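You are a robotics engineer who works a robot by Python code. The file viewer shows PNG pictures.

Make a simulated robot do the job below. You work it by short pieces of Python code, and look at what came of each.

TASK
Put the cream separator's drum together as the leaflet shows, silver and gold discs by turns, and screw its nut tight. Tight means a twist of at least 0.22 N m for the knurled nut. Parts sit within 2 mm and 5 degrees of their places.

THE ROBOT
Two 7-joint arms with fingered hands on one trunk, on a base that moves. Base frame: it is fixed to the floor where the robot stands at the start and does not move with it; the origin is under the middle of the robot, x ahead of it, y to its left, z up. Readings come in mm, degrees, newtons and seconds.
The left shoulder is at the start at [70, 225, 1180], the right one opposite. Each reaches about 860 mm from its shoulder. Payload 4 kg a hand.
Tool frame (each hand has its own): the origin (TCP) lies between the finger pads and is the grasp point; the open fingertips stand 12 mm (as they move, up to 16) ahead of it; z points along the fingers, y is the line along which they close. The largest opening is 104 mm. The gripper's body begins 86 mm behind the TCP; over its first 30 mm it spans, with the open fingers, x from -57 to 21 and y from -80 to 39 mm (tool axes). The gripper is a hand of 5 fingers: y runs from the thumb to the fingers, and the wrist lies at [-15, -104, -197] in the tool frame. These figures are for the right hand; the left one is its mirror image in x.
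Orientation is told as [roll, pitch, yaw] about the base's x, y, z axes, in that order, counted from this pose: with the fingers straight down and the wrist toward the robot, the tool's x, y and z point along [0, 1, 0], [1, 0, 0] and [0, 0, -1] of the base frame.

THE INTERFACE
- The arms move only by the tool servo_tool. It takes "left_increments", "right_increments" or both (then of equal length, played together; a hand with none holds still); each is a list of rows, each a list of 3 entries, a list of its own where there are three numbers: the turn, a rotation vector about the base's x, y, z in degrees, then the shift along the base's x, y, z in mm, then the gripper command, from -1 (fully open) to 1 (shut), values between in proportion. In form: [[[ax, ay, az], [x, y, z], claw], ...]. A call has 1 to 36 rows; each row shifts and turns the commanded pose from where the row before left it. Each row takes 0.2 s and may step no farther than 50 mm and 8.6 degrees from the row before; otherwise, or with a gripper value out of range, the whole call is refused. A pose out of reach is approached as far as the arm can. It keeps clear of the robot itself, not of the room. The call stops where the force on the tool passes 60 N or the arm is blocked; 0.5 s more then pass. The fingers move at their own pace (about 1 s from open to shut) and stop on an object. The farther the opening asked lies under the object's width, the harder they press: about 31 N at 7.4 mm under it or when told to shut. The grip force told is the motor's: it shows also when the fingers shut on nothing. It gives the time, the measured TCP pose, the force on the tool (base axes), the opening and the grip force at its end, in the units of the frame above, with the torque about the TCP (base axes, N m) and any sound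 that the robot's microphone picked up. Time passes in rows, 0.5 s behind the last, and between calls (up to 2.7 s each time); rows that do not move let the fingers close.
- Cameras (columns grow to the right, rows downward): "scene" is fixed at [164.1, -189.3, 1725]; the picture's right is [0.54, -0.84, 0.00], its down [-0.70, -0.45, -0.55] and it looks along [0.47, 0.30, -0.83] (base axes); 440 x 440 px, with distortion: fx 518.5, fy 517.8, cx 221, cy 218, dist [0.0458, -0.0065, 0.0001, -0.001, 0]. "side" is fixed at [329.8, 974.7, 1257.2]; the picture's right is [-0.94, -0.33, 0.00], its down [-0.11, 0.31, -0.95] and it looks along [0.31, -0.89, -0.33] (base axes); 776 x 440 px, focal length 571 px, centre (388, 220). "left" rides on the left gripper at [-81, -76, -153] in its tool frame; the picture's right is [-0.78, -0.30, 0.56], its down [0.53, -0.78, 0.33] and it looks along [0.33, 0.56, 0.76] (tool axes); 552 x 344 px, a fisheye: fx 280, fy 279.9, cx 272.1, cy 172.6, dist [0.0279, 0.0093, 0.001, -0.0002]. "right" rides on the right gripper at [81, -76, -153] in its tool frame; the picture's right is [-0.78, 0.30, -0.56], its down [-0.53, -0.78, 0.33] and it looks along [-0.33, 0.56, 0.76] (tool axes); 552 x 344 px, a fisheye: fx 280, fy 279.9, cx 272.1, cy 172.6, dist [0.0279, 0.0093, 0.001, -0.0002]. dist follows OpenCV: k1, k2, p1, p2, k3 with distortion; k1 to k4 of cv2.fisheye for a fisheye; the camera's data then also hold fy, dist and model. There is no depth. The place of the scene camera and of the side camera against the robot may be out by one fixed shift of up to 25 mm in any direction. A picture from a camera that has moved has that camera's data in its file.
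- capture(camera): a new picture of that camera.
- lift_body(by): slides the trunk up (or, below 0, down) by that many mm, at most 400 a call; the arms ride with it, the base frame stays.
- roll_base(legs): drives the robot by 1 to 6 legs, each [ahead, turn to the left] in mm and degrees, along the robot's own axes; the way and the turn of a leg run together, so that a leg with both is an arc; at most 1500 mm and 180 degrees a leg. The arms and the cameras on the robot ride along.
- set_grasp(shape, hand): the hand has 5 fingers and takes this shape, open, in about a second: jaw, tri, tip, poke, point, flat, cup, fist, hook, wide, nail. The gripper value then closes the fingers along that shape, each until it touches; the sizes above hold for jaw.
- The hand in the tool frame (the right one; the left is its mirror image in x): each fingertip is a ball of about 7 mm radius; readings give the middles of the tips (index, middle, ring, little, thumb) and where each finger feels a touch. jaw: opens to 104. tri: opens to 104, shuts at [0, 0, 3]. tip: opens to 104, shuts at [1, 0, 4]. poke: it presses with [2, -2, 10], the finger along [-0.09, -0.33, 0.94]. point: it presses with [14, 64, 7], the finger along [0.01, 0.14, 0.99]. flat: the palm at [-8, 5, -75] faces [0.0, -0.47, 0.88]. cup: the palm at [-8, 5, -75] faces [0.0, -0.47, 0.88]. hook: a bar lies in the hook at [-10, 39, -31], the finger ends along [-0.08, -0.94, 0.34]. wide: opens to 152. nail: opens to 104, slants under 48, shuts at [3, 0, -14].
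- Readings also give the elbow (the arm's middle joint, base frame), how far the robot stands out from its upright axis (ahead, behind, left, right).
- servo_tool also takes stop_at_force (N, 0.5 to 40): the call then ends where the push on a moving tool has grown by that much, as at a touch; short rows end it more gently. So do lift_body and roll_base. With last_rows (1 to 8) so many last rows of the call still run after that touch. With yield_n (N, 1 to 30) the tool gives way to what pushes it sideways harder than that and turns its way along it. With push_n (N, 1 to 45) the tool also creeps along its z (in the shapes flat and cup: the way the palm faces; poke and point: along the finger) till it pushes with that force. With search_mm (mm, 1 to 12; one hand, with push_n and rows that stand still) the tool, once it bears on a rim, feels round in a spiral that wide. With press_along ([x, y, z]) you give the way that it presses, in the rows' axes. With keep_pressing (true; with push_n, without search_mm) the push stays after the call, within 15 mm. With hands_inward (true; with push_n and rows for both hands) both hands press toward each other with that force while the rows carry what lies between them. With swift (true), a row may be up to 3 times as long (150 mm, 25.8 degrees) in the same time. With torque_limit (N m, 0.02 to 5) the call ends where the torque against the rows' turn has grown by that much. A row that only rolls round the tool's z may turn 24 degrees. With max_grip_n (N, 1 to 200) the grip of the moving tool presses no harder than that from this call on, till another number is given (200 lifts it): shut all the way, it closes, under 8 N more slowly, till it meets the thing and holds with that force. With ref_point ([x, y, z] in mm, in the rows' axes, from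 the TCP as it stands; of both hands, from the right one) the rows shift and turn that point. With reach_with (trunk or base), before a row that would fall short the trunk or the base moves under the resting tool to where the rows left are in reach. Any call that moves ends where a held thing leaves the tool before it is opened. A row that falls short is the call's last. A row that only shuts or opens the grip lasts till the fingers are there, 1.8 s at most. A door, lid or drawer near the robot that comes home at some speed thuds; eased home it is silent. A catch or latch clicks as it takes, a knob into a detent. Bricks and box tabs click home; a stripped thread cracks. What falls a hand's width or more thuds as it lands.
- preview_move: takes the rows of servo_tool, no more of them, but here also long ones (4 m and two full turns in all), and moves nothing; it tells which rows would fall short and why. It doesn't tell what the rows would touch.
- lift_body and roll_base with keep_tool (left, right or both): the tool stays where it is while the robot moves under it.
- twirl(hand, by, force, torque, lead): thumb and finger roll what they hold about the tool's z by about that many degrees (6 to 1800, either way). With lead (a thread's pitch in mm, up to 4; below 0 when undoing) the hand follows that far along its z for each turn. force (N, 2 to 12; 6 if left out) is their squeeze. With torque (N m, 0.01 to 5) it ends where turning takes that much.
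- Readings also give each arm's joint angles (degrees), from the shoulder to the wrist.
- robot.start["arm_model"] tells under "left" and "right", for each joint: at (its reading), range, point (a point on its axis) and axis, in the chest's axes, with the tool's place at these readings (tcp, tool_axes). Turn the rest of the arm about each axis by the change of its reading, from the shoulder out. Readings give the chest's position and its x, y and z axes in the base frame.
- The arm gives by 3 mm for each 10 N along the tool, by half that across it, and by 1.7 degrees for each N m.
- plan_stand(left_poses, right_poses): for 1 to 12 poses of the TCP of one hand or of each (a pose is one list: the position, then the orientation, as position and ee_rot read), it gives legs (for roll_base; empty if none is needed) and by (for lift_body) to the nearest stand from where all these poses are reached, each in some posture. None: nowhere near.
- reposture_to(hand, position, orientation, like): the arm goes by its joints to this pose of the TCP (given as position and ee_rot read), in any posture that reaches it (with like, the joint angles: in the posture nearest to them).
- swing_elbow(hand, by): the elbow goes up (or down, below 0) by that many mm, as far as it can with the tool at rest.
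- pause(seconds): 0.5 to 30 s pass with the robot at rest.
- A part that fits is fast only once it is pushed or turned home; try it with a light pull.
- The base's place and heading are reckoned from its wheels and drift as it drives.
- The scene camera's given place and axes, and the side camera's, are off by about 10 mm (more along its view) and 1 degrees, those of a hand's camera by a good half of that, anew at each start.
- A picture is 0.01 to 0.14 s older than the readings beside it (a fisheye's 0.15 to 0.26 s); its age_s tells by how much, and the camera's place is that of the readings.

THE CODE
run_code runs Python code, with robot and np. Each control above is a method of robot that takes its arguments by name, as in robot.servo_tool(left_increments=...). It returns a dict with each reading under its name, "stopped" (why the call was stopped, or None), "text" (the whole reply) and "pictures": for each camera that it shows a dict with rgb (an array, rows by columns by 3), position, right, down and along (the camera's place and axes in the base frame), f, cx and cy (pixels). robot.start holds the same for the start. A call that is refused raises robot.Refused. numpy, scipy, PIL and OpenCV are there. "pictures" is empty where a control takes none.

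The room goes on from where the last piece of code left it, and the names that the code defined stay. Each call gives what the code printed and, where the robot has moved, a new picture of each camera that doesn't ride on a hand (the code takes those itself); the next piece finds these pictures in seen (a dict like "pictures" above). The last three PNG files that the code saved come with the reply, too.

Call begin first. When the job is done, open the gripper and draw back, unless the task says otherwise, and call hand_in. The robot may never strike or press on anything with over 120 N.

Request:
begin()

```text
The code runs in /workdir/runs/start0.
t: 0.0
left_position: [570.7, 261.9, 1142.3]
left_ee_rot: [0.0, 0.0, 0.0]
left_wrist_force: [-0.1, -0.4, 0.6]
left_torque: [0.0, 0.01, 0.0]
left_gripper_width: 103.6
left_gripper_force: 0.0
left_shape: jaw
left_fingertips: [[-6.2, 58.1, 3.1], [11.2, 59.4, 3.7], [27.7, 60.1, -0.3], [43.0, 56.8, -19.2], [0.3, -58.8, 2.8]]
left_joint angles: [73.9, 43.4, -36.4, 102.9, 56.4, -106.4, 36.8]
left_elbow: [314.8, 444.4, 1125.4]
right_position: [447.1, -241.5, 1144.2]
right_ee_rot: [0.0, 0.0, 0.0]
right_wrist_force: [-0.2, -0.1, -0.7]
right_torque: [0.0, 0.01, -0.02]
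right_gripper_width: 103.3
right_gripper_force: 0.0
right_shape: jaw
right_fingertips: [[5.5, 57.6, 3.2], [-10.5, 58.9, 4.5], [-28.3, 58.9, 0.3], [-43.3, 56.6, -19.1], [0.3, -58.9, 1.6]]
right_joint angles: [77.1, 55.5, -38.0, 127.6, -106.9, 111.0, -123.4]
right_elbow: [267.1, -491.1, 1151.0]
trunk travel left (down, up): [-675.0, 265.0]
robot x, y, heading: [1.7, 3.9, 0.0]
stands out: [647.0, 270.0, 524.0, 569.0]
chest position: [0.1, -0.7, 1179.7]
chest axes: [[1.0, 0.0, -0.0002], [0.0, 1.0, 0.0], [0.0002, 0.0, 1.0]]
at 0 s; pictures: scene, side
```

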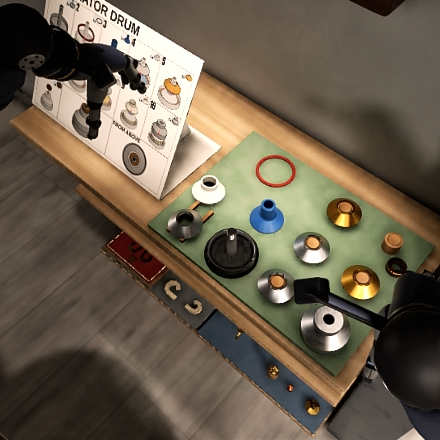

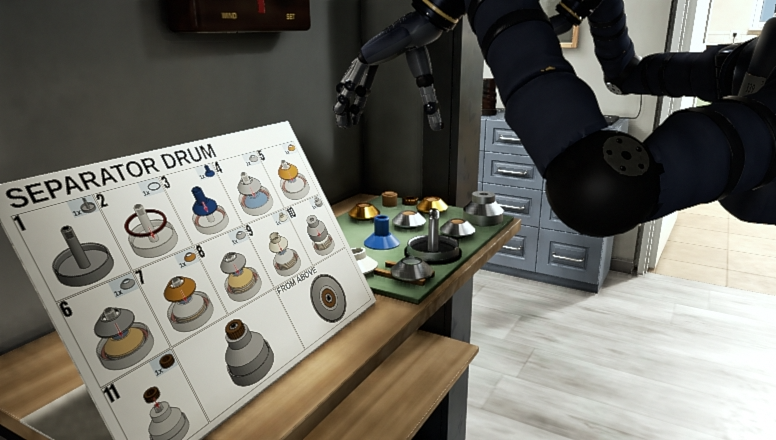

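```python
from PIL import Image
import cv2, json
def sv(name, p, s=2):
    a = p['rgb'] if isinstance(p, dict) else p
    im = Image.fromarray(a)
    im = im.resize((int(im.width*s), int(im.height*s)), Image.LANCZOS); im.save(name+'.png')
print(robot.start.keys())
for k,v in robot.start['pictures'].items():
    print(k, {a:b for a,b in v.items() if a!='rgb'})
r=robot.capture(camera='left'); print(r['text']); L=r['pictures']['left']
r=robot.capture(camera='right'); R=r['pictures']['right']
print({a:b for a,b in R.items() if a!='rgb'})
sv('l',L,2); sv('r',R,2)
sv('side', robot.start['pictures']['side']['rgb'][100:440,0:540],3)
print(robot.start['arm_model'])
```

```text
dict_keys(['stopped', 'text', 't', 'left_position', 'left_ee_rot', 'left_wrist_force', 'left_torque', 'left_gripper_width', 'left_gripper_force', 'left_shape', 'left_fingertips', 'left_joint angles', 'left_elbow', 'right_position', 'right_ee_rot', 'right_wrist_force', 'right_torque', 'right_gripper_width', 'right_gripper_force', 'right_shape', 'right_fingertips', 'right_joint angles', 'right_elbow', 'trunk travel left (down, up)', 'robot x, y, heading', 'stands out', 'chest position', 'chest axes', 'pictures', 'arm_model'])
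scene {'position': array([ 164.1, -189.3, 1725. ]), 'right': array([ 0.5353, -0.8446,  0.    ]), 'down': array([-0.7028, -0.4455, -0.5546]), 'along': array([ 0.4685,  0.2969, -0.8321]), 'f': 518.5, 'cx': 221.0, 'cy': 218.0, 'fy': 517.8, 'dist': array([ 0.0458, -0.0065,  0.0001, -0.001 ,  0.    ]), 'model': 'radial', 'age_s': 0.108}
right {'position': array([ 372.3, -160.8, 1295.6]), 'right': array([ 0.2965, -0.7752,  0.5579]), 'down': array([-0.7767, -0.5356, -0.3314]), 'along': array([ 0.5557, -0.3351, -0.7609]), 'f': 280.0, 'cx': 272.1, 'cy': 172.6, 'fy': 279.9, 'dist': array([ 0.0279,  0.0093,  0.001 , -0.0002]), 'model': 'fisheye', 'age_s': 0.217}
left {'position': array([ 494.3,  179.3, 1295.6]), 'right': array([-0.2956, -0.7766, -0.5562]), 'down': array([-0.7768,  0.5343, -0.3332]), 'along': array([ 0.556 ,  0.3336, -0.7613]), 'f': 280.0, 'cx': 272.1, 'cy': 172.6, 'fy': 279.9, 'dist': array([ 0.0279,  0.0093,  0.001 , -0.0002]), 'model': 'fisheye', 'age_s': 0.188}
side {'position': array([ 329.8,  974.7, 1257.2]), 'right': array([-0.944 , -0.3298,  0.    ]), 'down': array([-0.1074,  0.3074, -0.9455]), 'along': array([ 0.3118, -0.8926, -0.3256]), 'f': 570.7, 'cx': 388.0, 'cy': 220.0, 'age_s': 0.089}
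taken
{'position': array([ 372.3, -160.8, 1295.6]), 'right': array([ 0.2965, -0.7752,  0.5579]), 'down': array([-0.7767, -0.5356, -0.3314]), 'along': array([ 0.5557, -0.3351, -0.7609]), 'f': 280.0, 'cx': 272.1, 'cy': 172.6, 'fy': 279.9, 'dist': array([ 0.0279,  0.0093,  0.001 , -0.0002]), 'model': 'fisheye', 'age_s': 0.217}
{'left': {'at': [73.91, 43.36, -36.43, 102.9, 56.37, -106.45, 36.78], 'range': [[-66.0, 170.0], [-23.0, 147.0], [-147.0, 147.0], [2.0, 144.0], [-164.0, 164.0], [-115.0, 115.0], [-172.0, 172.0]], 'point': [[69.8, 155.0, 0.1], [69.8, 225.0, 0.1], [138.9, 293.0, -19.9], [312.6, 443.0, -53.2], [372.9, 397.5, 14.1], [466.4, 276.5, 159.3], [499.4, 276.5, 115.3]], 'axis': [[0.0, -1.0, 0.0], [0.277, 0.0, 0.9609], [-0.6985, -0.6866, 0.2014], [0.3664, -0.585, -0.7236], [-0.4432, 0.574, -0.6885], [-0.4783, -0.801, -0.3599], [-0.6016, 0.0003, 0.7988]], 'slides': [False, False, False, False, False, False, False], 'tcp': [570.7, 261.4, -38.0], 'tool_axes': [[0.0, 1.0, -0.0003], [1.0, 0.0, -0.0003], [-0.0003, -0.0003, -1.0]]}, 'right': {'at': [77.1, 55.51, -38.03, 127.58, -106.86, 111.0, -123.43], 'range': [[-66.0, 170.0], [-23.0, 147.0], [-147.0, 147.0], [2.0, 144.0], [-164.0, 164.0], [-115.0, 115.0], [-172.0, 172.0]], 'point': [[69.8, -155.0, 0.1], [69.8, -225.0, 0.1], [124.4, -306.6, -12.4], [265.3, -490.0, -28.5], [301.6, -421.5, 36.6], [342.7, -257.3, 162.1], [375.8, -257.3, 118.2]], 'axis': [[0.0, -1.0, 0.0], [-0.2231, 0.0, -0.9748], [0.552, -0.8242, -0.1263], [-0.4954, -0.446, 0.7454], [0.195, 0.7791, 0.5958], [-0.6664, 0.5509, -0.5023], [0.602, 0.0001, -0.7985]], 'slides': [False, False, False, False, False, False, False], 'tcp': [447.2, -242.3, -35.1], 'tool_axes': [[0.0, 1.0, 0.0001], [1.0, 0.0, 0.0002], [0.0002, 0.0001, -1.0]]}}
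at 0 s; pictures: l.png, r.png, side.png
```

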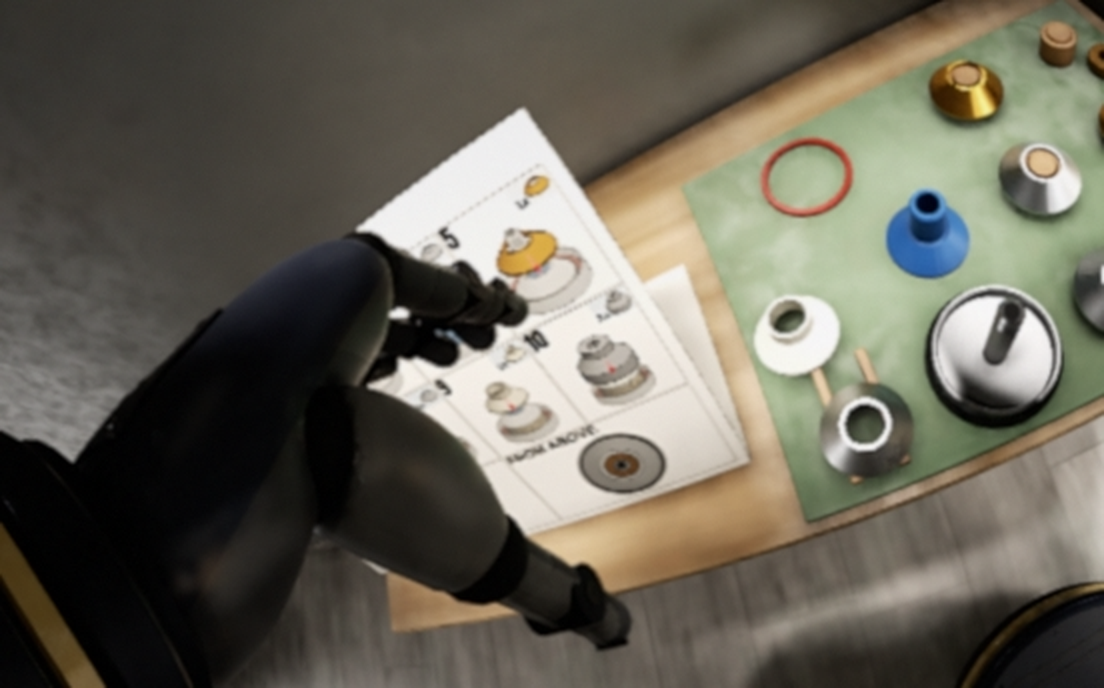

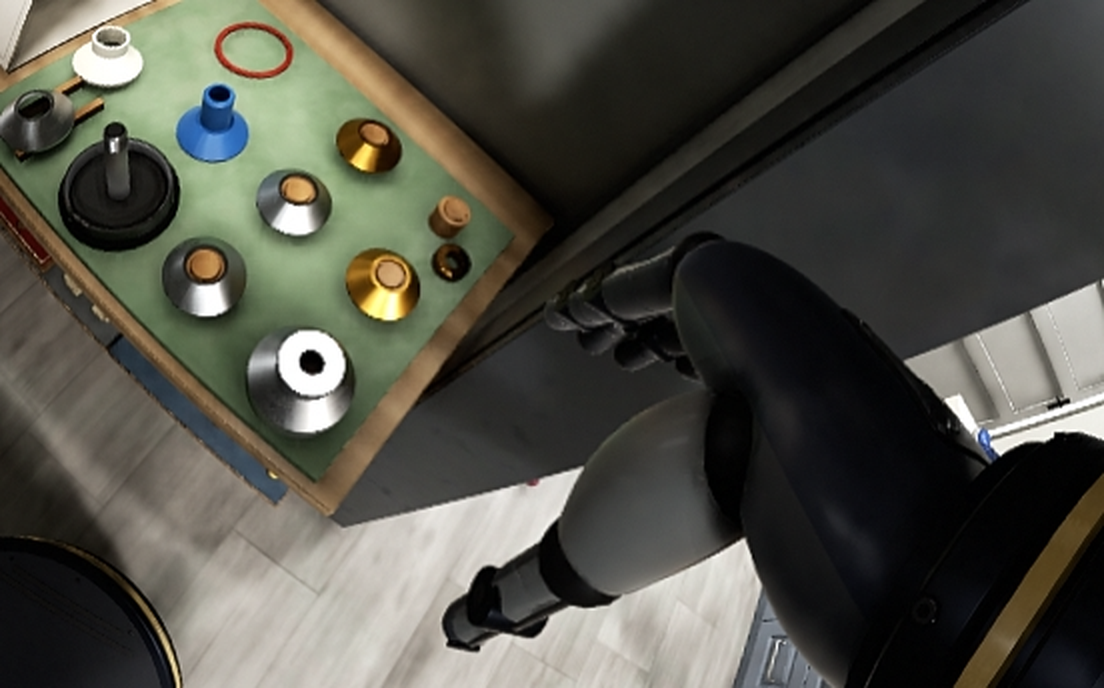

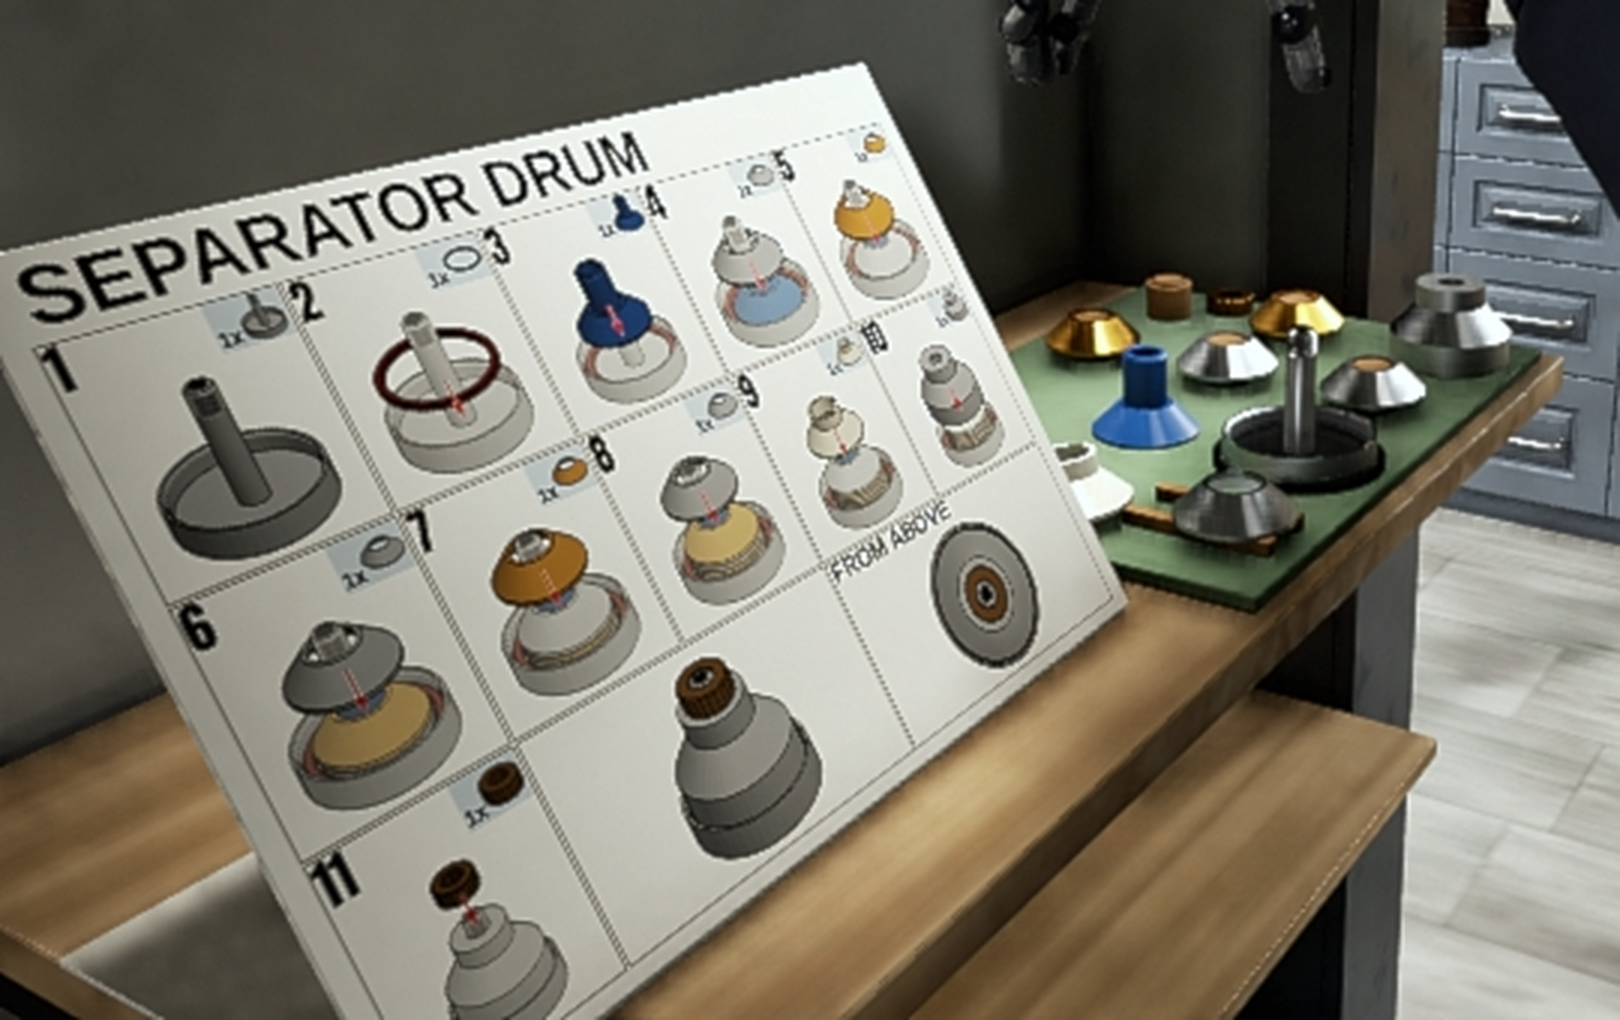

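```python
from scipy.spatial.transform import Rotation as Rot
from scipy.optimize import least_squares
np.set_printoptions(precision=2, suppress=True, linewidth=160)
def axes(p):
    M=np.array([p['right'],p['down'],p['along']]); u,s,vt=np.linalg.svd(M); return u@vt
def ray(p,uv):
    uv=np.array(uv,float).reshape(-1,1,2)
    K=np.array([[p['f'],0,p['cx']],[0,p.get('fy',p['f']),p['cy']],[0,0,1]])
    m=p.get('model')
    if m=='fisheye': n=cv2.fisheye.undistortPoints(uv,K,np.array(p['dist'],float).reshape(4,1))
    elif m=='radial': n=cv2.undistortPoints(uv,K,np.array(p['dist'],float))
    else: n=cv2.undistortPoints(uv,K,None)
    n=n.reshape(-1,2); d=np.c_[n,np.ones(len(n))]@axes(p)
    d/=np.linalg.norm(d,axis=1)[:,None]
    return d if len(d)>1 else d[0]
def proj(p,X):
    X=np.array(X,float).reshape(-1,3); c=(X-p['position'])@axes(p).T
    fx=p['f'];fy=p.get('fy',fx); m=p.get('model')
    if m=='fisheye':
        r=np.hypot(c[:,0],c[:,1])+1e-12; th=np.arctan2(r,c[:,2]); k=p['dist']
        td=th*(1+k[0]*th**2+k[1]*th**4+k[2]*th**6+k[3]*th**8)
        x=td*c[:,0]/r; y=td*c[:,1]/r
    else:
        x=c[:,0]/c[:,2]; y=c[:,1]/c[:,2]
        if m=='radial':
            k1,k2,p1,p2,k3=p['dist']; r2=x*x+y*y; g=1+k1*r2+k2*r2**2+k3*r2**3
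            x,y=x*g+2*p1*x*y+p2*(r2+2*x*x), y*g+p1*(r2+2*y*y)+2*p2*x*y
    o=np.c_[fx*x+p['cx'],fy*y+p['cy']]
    return o if len(o)>1 else o[0]
def onz(p,uv,z):
    d=ray(p,uv); d=d.reshape(-1,3); t=(z-p['position'][2])/d[:,2]
    o=p['position']+d*t[:,None]
    return o if len(o)>1 else o[0]
def tri(obs):
    A=np.zeros((3,3));b=np.zeros(3)
    for p,uv in obs:
        d=ray(p,uv);M=np.eye(3)-np.outer(d,d);A+=M;b+=M@p['position']
    X=np.linalg.solve(A,b)
    return X,[np.round(proj(p,X)-uv,1) for p,uv in obs]
S0=robot.start['pictures']['scene']; D0=robot.start['pictures']['side']
h=lambda u,v:(u/2-.25,v/2-.25)
print('spindle',tri([(L,h(1010,307)),(R,h(116,131)),(S0,(232,232)),(D0,(433,210))]))
print('blue top',tri([(L,h(928,202)),(R,h(219,94)),(S0,(268.5,203)),(D0,(381.5,217))]))
print('ring',tri([(L,h(807,177)),(R,h(253,50)),(S0,(276,171))]))
print('gold far',tri([(L,h(965,73)),(R,h(374,132)),(S0,(345,207))]))
print('silver mid',tri([(L,h(1043,162)),(R,h(298,188)),(S0,(313,242))]))
print('peg',tri([(L,h(1058,33)),(R,h(453,210)),(S0,(394,240))]))
print('hood',tri([(R,h(311,361)),(S0,(329,319)),(D0,(483,193))]))
print('nut',tri([(R,h(452,261)),(S0,(397,266)),(D0,(410,198))]))
print('mat corner',tri([(L,h(808,520)),(S0,(148,226)),(D0,(418,303))]))
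print('mat corner2',tri([(L,h(683,186)),(S0,(254,131))]))
print('mat corner3',tri([(R,h(318,482)),(S0,(336,377)),(D0,(513,216))]))
sv('sc',S0['rgb'][120:400,130:440],4)
sv('r',R['rgb'][0:270,0:290],4)
```

```text
spindle (array([572.95,  47.89, 953.19]), [array([-3.4,  4.7]), array([ 3.3, -3.5]), array([-0.4,  6.1]), array([-1.7, -3.4])])
blue top (array([676.5 ,  31.01, 923.81]), [array([-2.9,  3.7]), array([ 2.8, -4. ]), array([-0.4,  7.6]), array([-2.2, -3.5])])
ring (array([788.85,  72.83, 877.67]), [array([-1.4,  1.1]), array([ 2.8, -4.7]), array([-0.5,  5.6])])
gold far (array([757.81, -90.67, 912.3 ]), [array([-0.5,  2. ]), array([ 2.8, -5.7]), array([-0.2,  5.5])])
silver mid (array([653.89, -73.92, 914.26]), [array([-0.4,  0.9]), array([ 2.7, -6.3]), array([-0.9,  5.9])])
peg (array([ 739.56, -195.4 ,  908.71]), [array([-0.3,  1.6]), array([ 3.1, -6. ]), array([-0.8,  6. ])])
hood (array([ 524.59, -161.98,  928.72]), [array([ 1.3, -4.8]), array([-2.8,  8. ]), array([-2.8, -1.8])])
nut (array([ 701.64, -221.05,  884.28]), [array([ 0.9, -4.2]), array([-2.1,  8.7]), array([-3., -2.])])
mat corner (array([547.42, 225.55, 860.85]), [array([-3.3, -0.6]), array([-0.8,  4.7]), array([-2.6, -3.2])])
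mat corner2 (array([855.31, 166.42, 894.14]), [array([-1.7, -2. ]), array([-0.8,  2.1])])
mat corner3 (array([ 466.58, -212.65,  869.61]), [array([ 0.7, -4.6]), array([-3.1,  8.6]), array([-3.1, -2.1])])
at 0 s; pictures: sc.png, r.png
```

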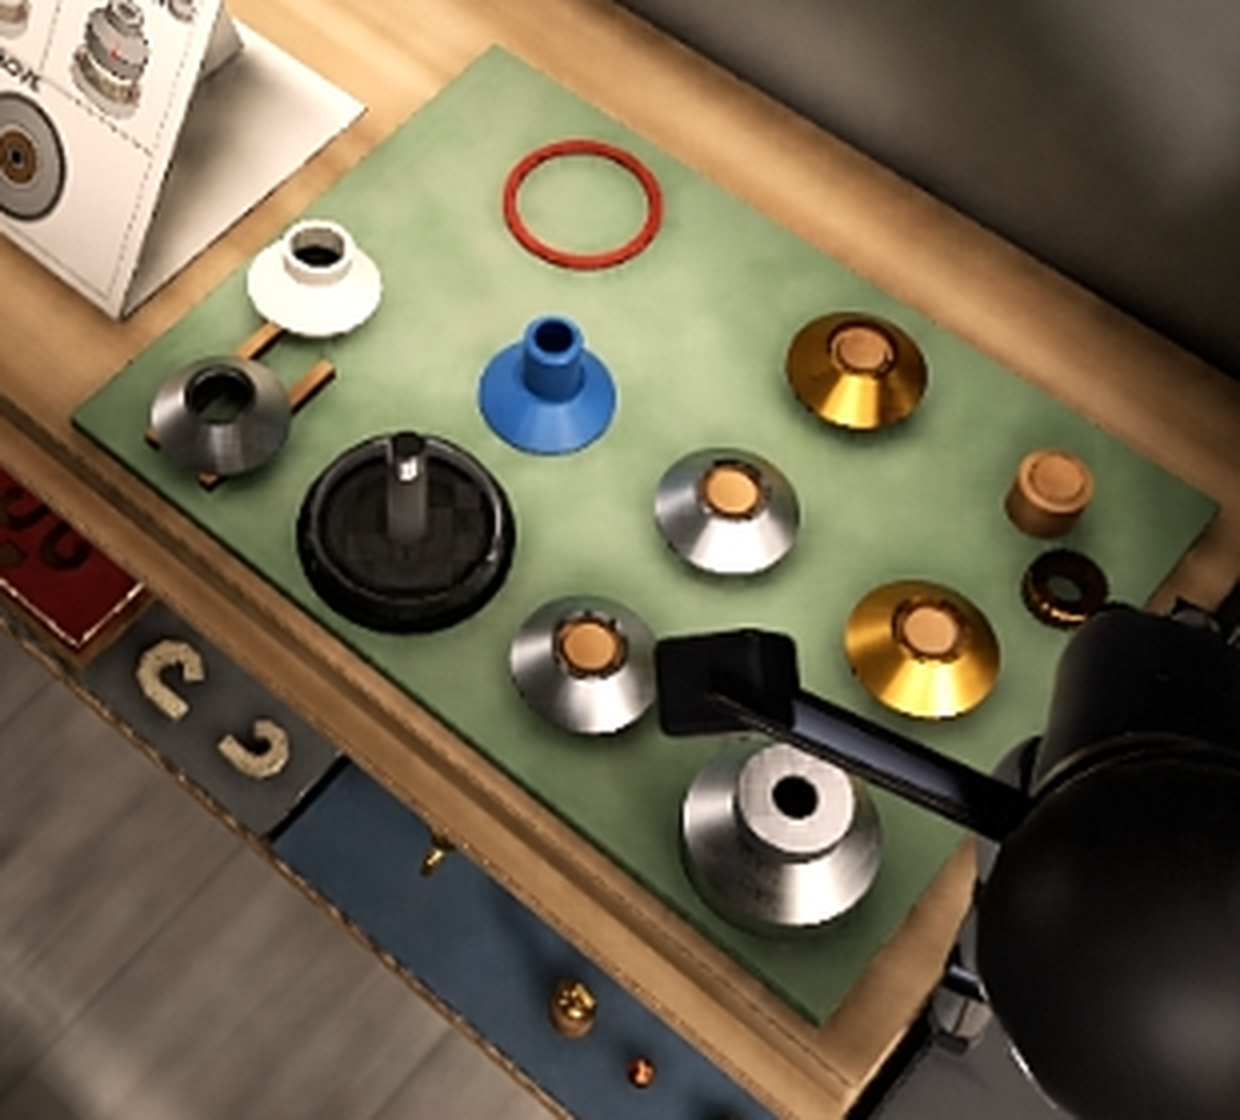

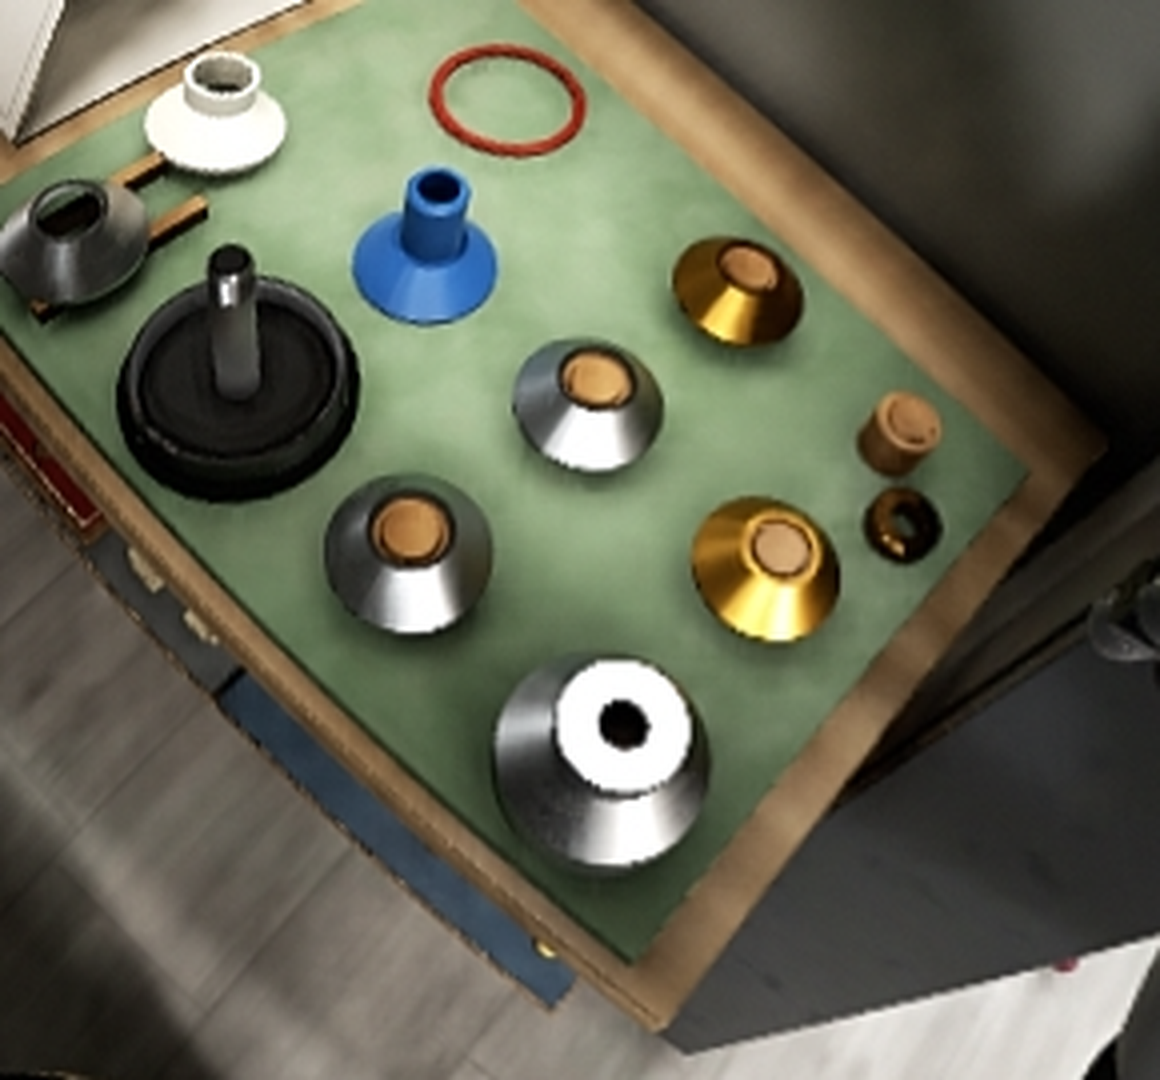

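```python
print('pillar floor', onz(R,h(340,525),0))
for uv in [(340,525),(580,470),(900,360),(1104,285),(440,392),(640,258),(1100,20),(960,0),(555,225),(332,515)]:
    d=ray(R,h(*uv)); print(uv,d,np.degrees(np.arctan2(d[1],d[0])), onz(R,h(*uv),868))
print('leaflet', tri([(L,h(524,108)),(S0,(204,61)),(D0,(288,121))]), tri([(L,h(749,462)),(S0,(160,199)),(D0,(375,303))]))
R0=np.array([[0,1,0],[1,0,0],[0,0,-1.]]).T
def Rm(rpy): return Rot.from_euler('xyz',rpy,degrees=True).as_matrix()@R0
def rpy_of(M): return Rot.from_matrix(M@R0.T).as_euler('xyz',degrees=True)
ST={'last':robot.start,'grip':{'left':-1,'right':-1}}
def upd(r):
    if 'right_position' in r: ST['last']=r
    return r
def pose(hand='right',r=None):
    r=r or ST['last']; return np.array(r[hand+'_position'],float), Rm(r[hand+'_ee_rot'])
def show(r=None,hand='right',tips=False):
    r=r or ST['last']
    print('t',r['t'],'stop',r['stopped'],'pos',r[hand+'_position'],'rot',r[hand+'_ee_rot'],'F',r[hand+'_wrist_force'],'T',r[hand+'_torque'],'w',r[hand+'_gripper_width'],'gf',r[hand+'_gripper_force'])
    if tips:
        for k in r:
            if k.startswith(hand) and ('tip' in k or 'touch' in k or 'joint' in k or 'elbow' in k or 'mean' in k): print('  ',k,r[k])
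    for k in r:
        if 'sound' in k or 'heard' in k: print('  SOUND',k,r[k])
def mkrows(p0,M0,p1,M1,g,step=40,astep=8,nmin=1):
    dp=np.array(p1,float)-p0; rv=Rot.from_matrix(M1@M0.T).as_rotvec(degrees=True)
    n=int(max(nmin,np.ceil(np.linalg.norm(dp)/step),np.ceil(np.linalg.norm(rv)/astep)))
    return [[(rv/n).tolist(),(dp/n).tolist(),float(g)] for i in range(n)]
def servo(hand,rows,**kw):
    r=robot.servo_tool(**{hand+'_increments':rows},**kw); ST['grip'][hand]=rows[-1][2]; return upd(r)
def goto(p,rpy=None,hand='right',g=None,step=40,astep=8,settle=1,**kw):
    p0,M0=pose(hand); M1=M0 if rpy is None else Rm(rpy)
    g=ST['grip'][hand] if g is None else g
    rows=mkrows(p0,M0,p,M1,g,step,astep)+[[[0,0,0],[0,0,0],float(g)]]*settle
    while rows:
        r=servo(hand,rows[:36],**kw); rows=rows[36:]
        if r['stopped']: break
    return r
def prev(p,rpy,hand='right'):
    p0,M0=pose(hand); rows=mkrows(p0,M0,p,Rm(rpy),ST['grip'][hand])
    r=robot.preview_move(**{hand+'_increments':rows[:36]}); print(p,rpy,r['text']); return r
prev([790,73,880],[0,0,0]); prev([790,73,880],[0,0,30]); prev([573,48,900],[0,0,0]); prev([573,48,900],[0,0,45]);prev([590,170,900],[0,0,45])
prev([790,73,880],[0,0,-20],'left')
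```

```text
pillar floor [ 574.19 -414.61    0.  ]
(340, 525) [ 0.15 -0.19 -0.97] -51.50091372100349 [ 438.93 -244.57  868.  ]
(580, 470) [ 0.39 -0.49 -0.78] -51.697413178429414 [ 585.78 -431.09  868.  ]
(900, 360) [ 0.61 -0.74 -0.3 ] -50.65280145692074 [ 1244.64 -1224.8    868.  ]
(1104, 285) [ 0.63 -0.78  0.06] -51.145717058684774 [-4299.62  5638.64   868.  ]
(440, 392) [ 0.43 -0.23 -0.88] -28.218599657829316 [ 580.04 -272.27  868.  ]
(640, 258) [ 0.71 -0.37 -0.6 ] -27.715508470931457 [ 883.18 -429.2   868.  ]
(1100, 20) [ 0.83 -0.51  0.23] -31.372356944202686 [-1172.91   781.38   868.  ]
(960, 0) [ 0.91 -0.4   0.06] -23.7845898985483 [-5745.68  2535.58   868.  ]
(555, 225) [ 0.71 -0.23 -0.66] -17.63193536915251 [ 833.42 -307.36  868.  ]
(332, 515) [ 0.16 -0.17 -0.97] -46.71989627826774 [ 442.87 -235.74  868.  ]
leaflet (array([ 756.01,  217.84, 1125.23]), [array([-1.2,  3. ]), array([1.3, 3.6]), array([-2.4, -4. ])]) (array([611.09, 244.99, 860.05]), [array([-2.7, -1.4]), array([-1.6,  5.3]), array([-3.4, -3.5])])
[790, 73, 880] [0, 0, 0] right hand would fall short: row 13, 14 (row 13: the arm is stretched; short by 11.0 mm and 0.0 degrees; no clear posture reaches the last pose from here; it does with the base 100.0 mm ahead and 0.0 to the left and the trunk moved by -150.0; with reach_with the robot looks for a place from which the rows are in reach)
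right fingertips at the last pose, as now bent (base frame): [[848.0, 79.0, 877.0], [849.0, 62.0, 876.0], [849.0, 45.0, 880.0], [847.0, 30.0, 899.0], [731.0, 73.0, 878.0]]
[790, 73, 880] [0, 0, 30] right hand would fall short: row 13, 14 (row 13: joint 7 at its end (1 is at the shoulder); short by 20.0 mm and 1.0 degrees; no clear posture reaches the last pose from here; it does with the base 100.0 mm ahead and 0.0 to the left; with reach_with the robot looks for a place from which the rows are in reach)
right fingertips at the last pose, as now bent (base frame): [[838.0, 107.0, 877.0], [847.0, 93.0, 876.0], [856.0, 78.0, 880.0], [861.0, 64.0, 899.0], [739.0, 43.0, 878.0]]
[573, 48, 900] [0, 0, 0] every row is in reach
right fingertips at the last pose, as now bent (base frame): [[631.0, 53.0, 898.0], [632.0, 36.0, 897.0], [632.0, 19.0, 901.0], [630.0, 4.0, 920.0], [514.0, 47.0, 899.0]]
[573, 48, 900] [0, 0, 45] every row is in reach
right fingertips at the last pose, as now bent (base frame): [[610.0, 92.0, 898.0], [623.0, 81.0, 897.0], [635.0, 69.0, 901.0], [644.0, 57.0, 920.0], [532.0, 5.0, 899.0]]
[590, 170, 900] [0, 0, 45] every row is in reach
right fingertips at the last pose, as now bent (base frame): [[627.0, 215.0, 897.0], [640.0, 204.0, 896.0], [652.0, 192.0, 900.0], [661.0, 180.0, 919.0], [549.0, 128.0, 898.0]]
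[790, 73, 880] [0, 0, -20] every row is in reach
left fingertips at the last pose, as now bent (base frame): [[842.0, 47.0, 877.0], [849.0, 63.0, 876.0], [856.0, 78.0, 880.0], [858.0, 93.0, 899.0], [735.0, 93.0, 878.0]]
at 0 s; pictures: scene, side
```

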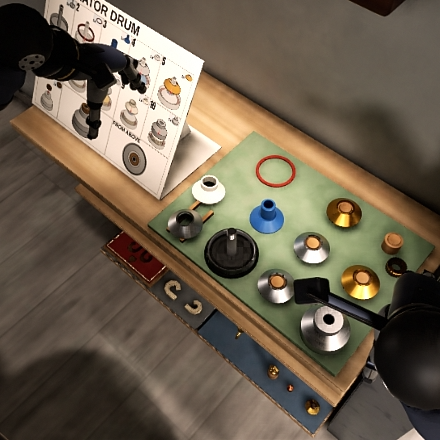

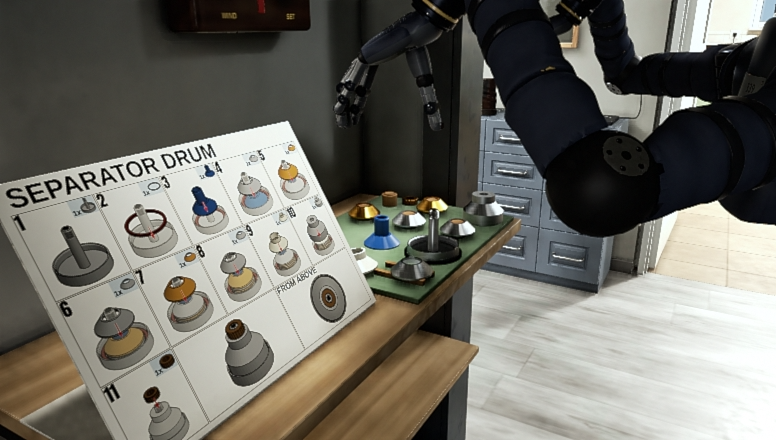

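```python
print('shelf corner',tri([(R,h(280,503)),(S0,(316,434))]))
print('red mat corner',tri([(R,h(45,265)),(S0,(150,282))]))
prev([380,330,1170],[0,0,0],'left')
r=goto([380,330,1170],[0,0,0],'left'); show(r,'left',True); print(r['stands out'])
```

```text
shelf corner (array([ 489.32, -234.26,  464.96]), [array([1.3, 0.2]), array([-1.7, -0.3])])
red mat corner (array([656.8 , 385.9 , 245.75]), [array([ 0. , -4.4]), array([0.3, 5.3])])
[380, 330, 1170] [0, 0, 0] every row is in reach
left fingertips at the last pose, as now bent (base frame): [[438.0, 324.0, 1166.0], [439.0, 341.0, 1165.0], [440.0, 358.0, 1169.0], [437.0, 373.0, 1188.0], [321.0, 330.0, 1167.0]]
t 2.0 stop None pos [380.0, 329.6, 1171.0] rot [0.0, 0.0, 0.0] F [-0.1, 0.7, 0.1] T [0.01, 0.06, -0.02] w 103.6 gf 0.0
   left_fingertips [[-6.2, 58.1, 3.1], [11.2, 59.4, 3.7], [27.7, 60.1, -0.3], [43.0, 56.8, -19.2], [0.3, -58.8, 2.8]]
   left_joint angles [76.4, 80.7, -30.0, 130.6, 91.0, -102.1, 46.1]
   left_elbow [135.9, 549.0, 1177.9]
   left joints allow a turn about the tool's z of [120.0, -20.0]
[524.0, 270.0, 623.0, 568.0]
at 2 s; pictures: scene, side
```

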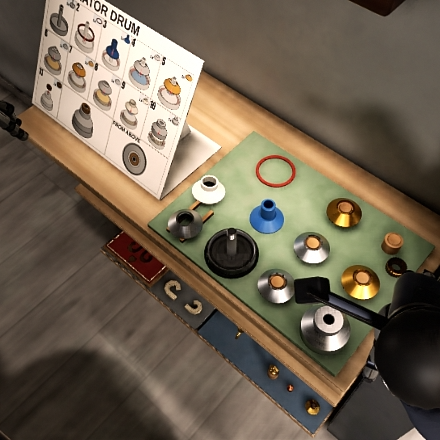

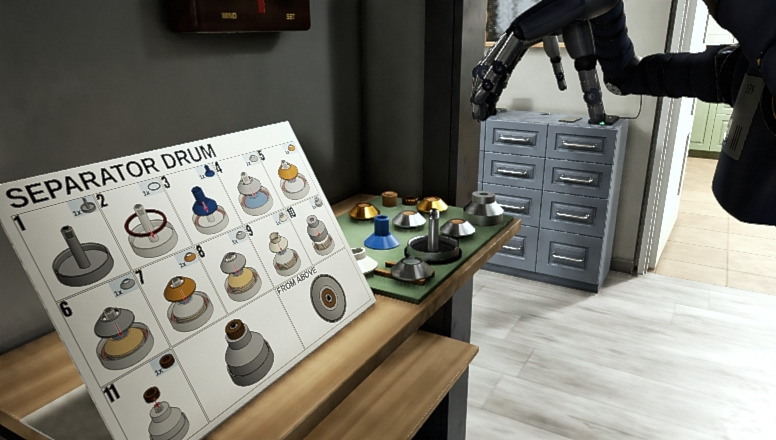

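```python
r=goto([480,-100,1130],[0,0,0]); show(r,tips=True)
r=upd(robot.roll_base(legs=[[70,0]])); print(r['text'])
PICS=[]
def cap(cam='right',name=None,s=2):
    p=robot.capture(camera=cam)['pictures'][cam]
    if cam in('right','left'):
        p['tcp'],p['R']=pose(cam); p['cam']=cam
    PICS.append(p); p['id']=len(PICS)-1
    if name: sv(name,p,s)
    return p
p=cap('right','a')
```

```text
t 3.6 stop None pos [479.6, -99.4, 1132.2] rot [0.0, 0.0, 0.0] F [0.3, -0.8, -0.2] T [0.01, -0.01, 0.0] w 103.8 gf 0.1
   right_fingertips [[5.5, 57.6, 3.2], [-10.5, 58.9, 4.5], [-28.3, 58.9, 0.3], [-43.3, 56.6, -19.1], [0.3, -58.9, 1.6]]
   right_joint angles [99.0, 36.7, -70.4, 119.5, -108.6, 102.3, -103.1]
   right_elbow [341.2, -407.2, 1229.2]
   right joints allow a turn about the tool's z of [310.0, -50.0]
t: 5.2
left_position: [449.4, 331.2, 1171.9]
left_ee_rot: [0.0, 0.0, 0.0]
left_wrist_force: [-0.9, -0.3, 0.7]
left_torque: [0.0, 0.0, 0.0]
left_gripper_width: 103.6
left_gripper_force: 0.1
left_shape: jaw
left_fingertips: [[-6.2, 58.1, 3.1], [11.2, 59.4, 3.7], [27.7, 60.1, -0.3], [43.0, 56.8, -19.2], [0.3, -58.8, 2.8]]
left_joint angles: [77.4, 80.8, -31.1, 130.5, 91.0, -101.9, 46.0]
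left_elbow: [203.4, 550.7, 1179.9]
right_position: [548.5, -100.2, 1131.7]
right_ee_rot: [0.0, 0.0, 0.0]
right_wrist_force: [-0.3, -0.1, 0.8]
right_torque: [0.02, -0.01, -0.02]
right_gripper_width: 103.8
right_gripper_force: 0.1
right_shape: jaw
right_fingertips: [[5.5, 57.6, 3.2], [-10.5, 58.9, 4.5], [-28.3, 58.9, 0.3], [-43.3, 56.6, -19.1], [0.3, -58.9, 1.6]]
right_joint angles: [99.0, 36.7, -70.3, 119.4, -108.6, 102.3, -103.2]
right_elbow: [410.6, -408.6, 1228.3]
trunk travel left (down, up): [-674.0, 266.0]
robot x, y, heading: [72.9, 0.8, 0.0]
stands out: [555.0, 270.0, 623.0, 479.0]
chest position: [69.1, -0.6, 1177.9]
chest axes: [[1.0, 0.0001, 0.0012], [-0.0001, 1.0, -0.0001], [-0.0012, 0.0001, 1.0]]
at 5 s; pictures: scene, side, a.png
```

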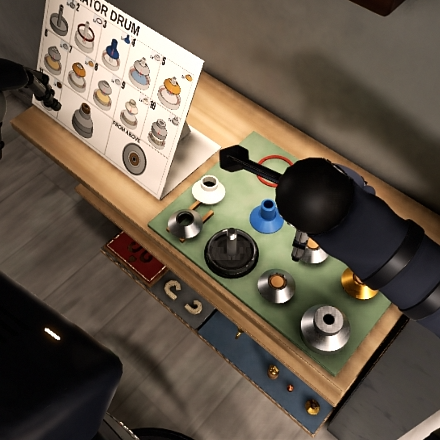

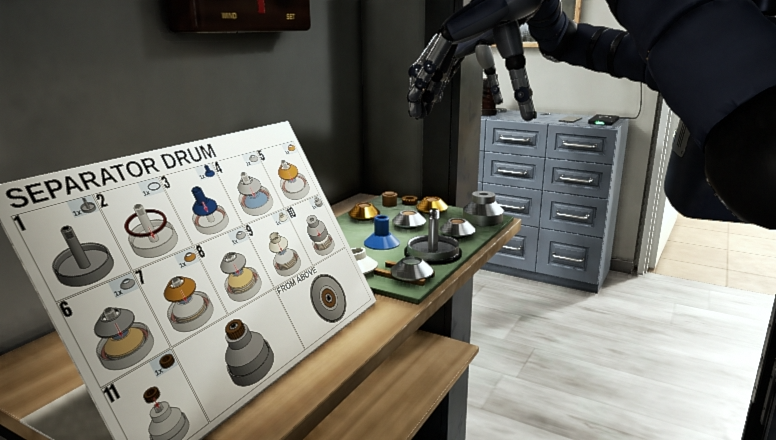

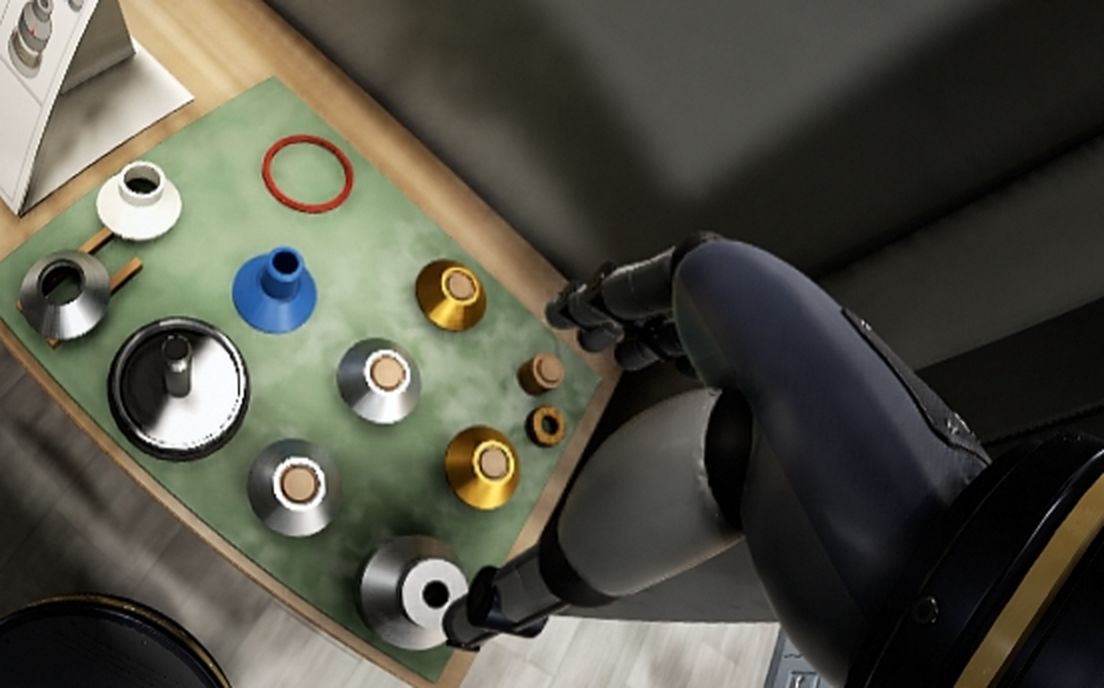

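```python
SV=[p]
for P,o in [([600,-40,1020],[0,0,0]),([600,70,1010],[0,0,0]),([720,50,1000],[0,0,0])]:
    r=goto(P,o,settle=2); show(r); 
    SV.append(cap('right','s%d'%len(SV)))
show(tips=True)
```

```text
t 6.7 stop None pos [600.5, -39.4, 1020.0] rot [0.0, 0.0, 0.0] F [-0.1, 0.3, 0.6] T [0.0, -0.04, -0.01] w 103.8 gf 0.0
t 7.9 stop None pos [601.0, 72.0, 1008.6] rot [0.0, 0.0, 0.0] F [0.0, -0.3, 0.7] T [0.0, 0.02, 0.01] w 103.8 gf 0.1
t 9.3 stop None pos [719.2, 48.2, 1000.4] rot [0.0, 0.1, 0.0] F [-0.5, 0.2, 0.3] T [-0.02, 0.02, -0.05] w 103.8 gf 0.1
t 9.3 stop None pos [719.2, 48.2, 1000.4] rot [0.0, 0.1, 0.0] F [-0.5, 0.2, 0.3] T [-0.02, 0.02, -0.05] w 103.8 gf 0.1
   right_mean force [0.43, 0.33, 0.13]
   right_fingertips [[5.5, 57.6, 3.2], [-10.5, 58.9, 4.5], [-28.3, 58.9, 0.3], [-43.3, 56.6, -19.1], [0.3, -58.9, 1.6]]
   right_joint angles [88.4, 6.1, -84.3, 71.9, -127.0, 79.6, -112.7]
   right_elbow [470.4, -239.0, 1175.0]
   right joints allow a turn about the tool's z of [60.0, -40.0]
at 9 s; pictures: scene, side, s1.png, s2.png, s3.png
```

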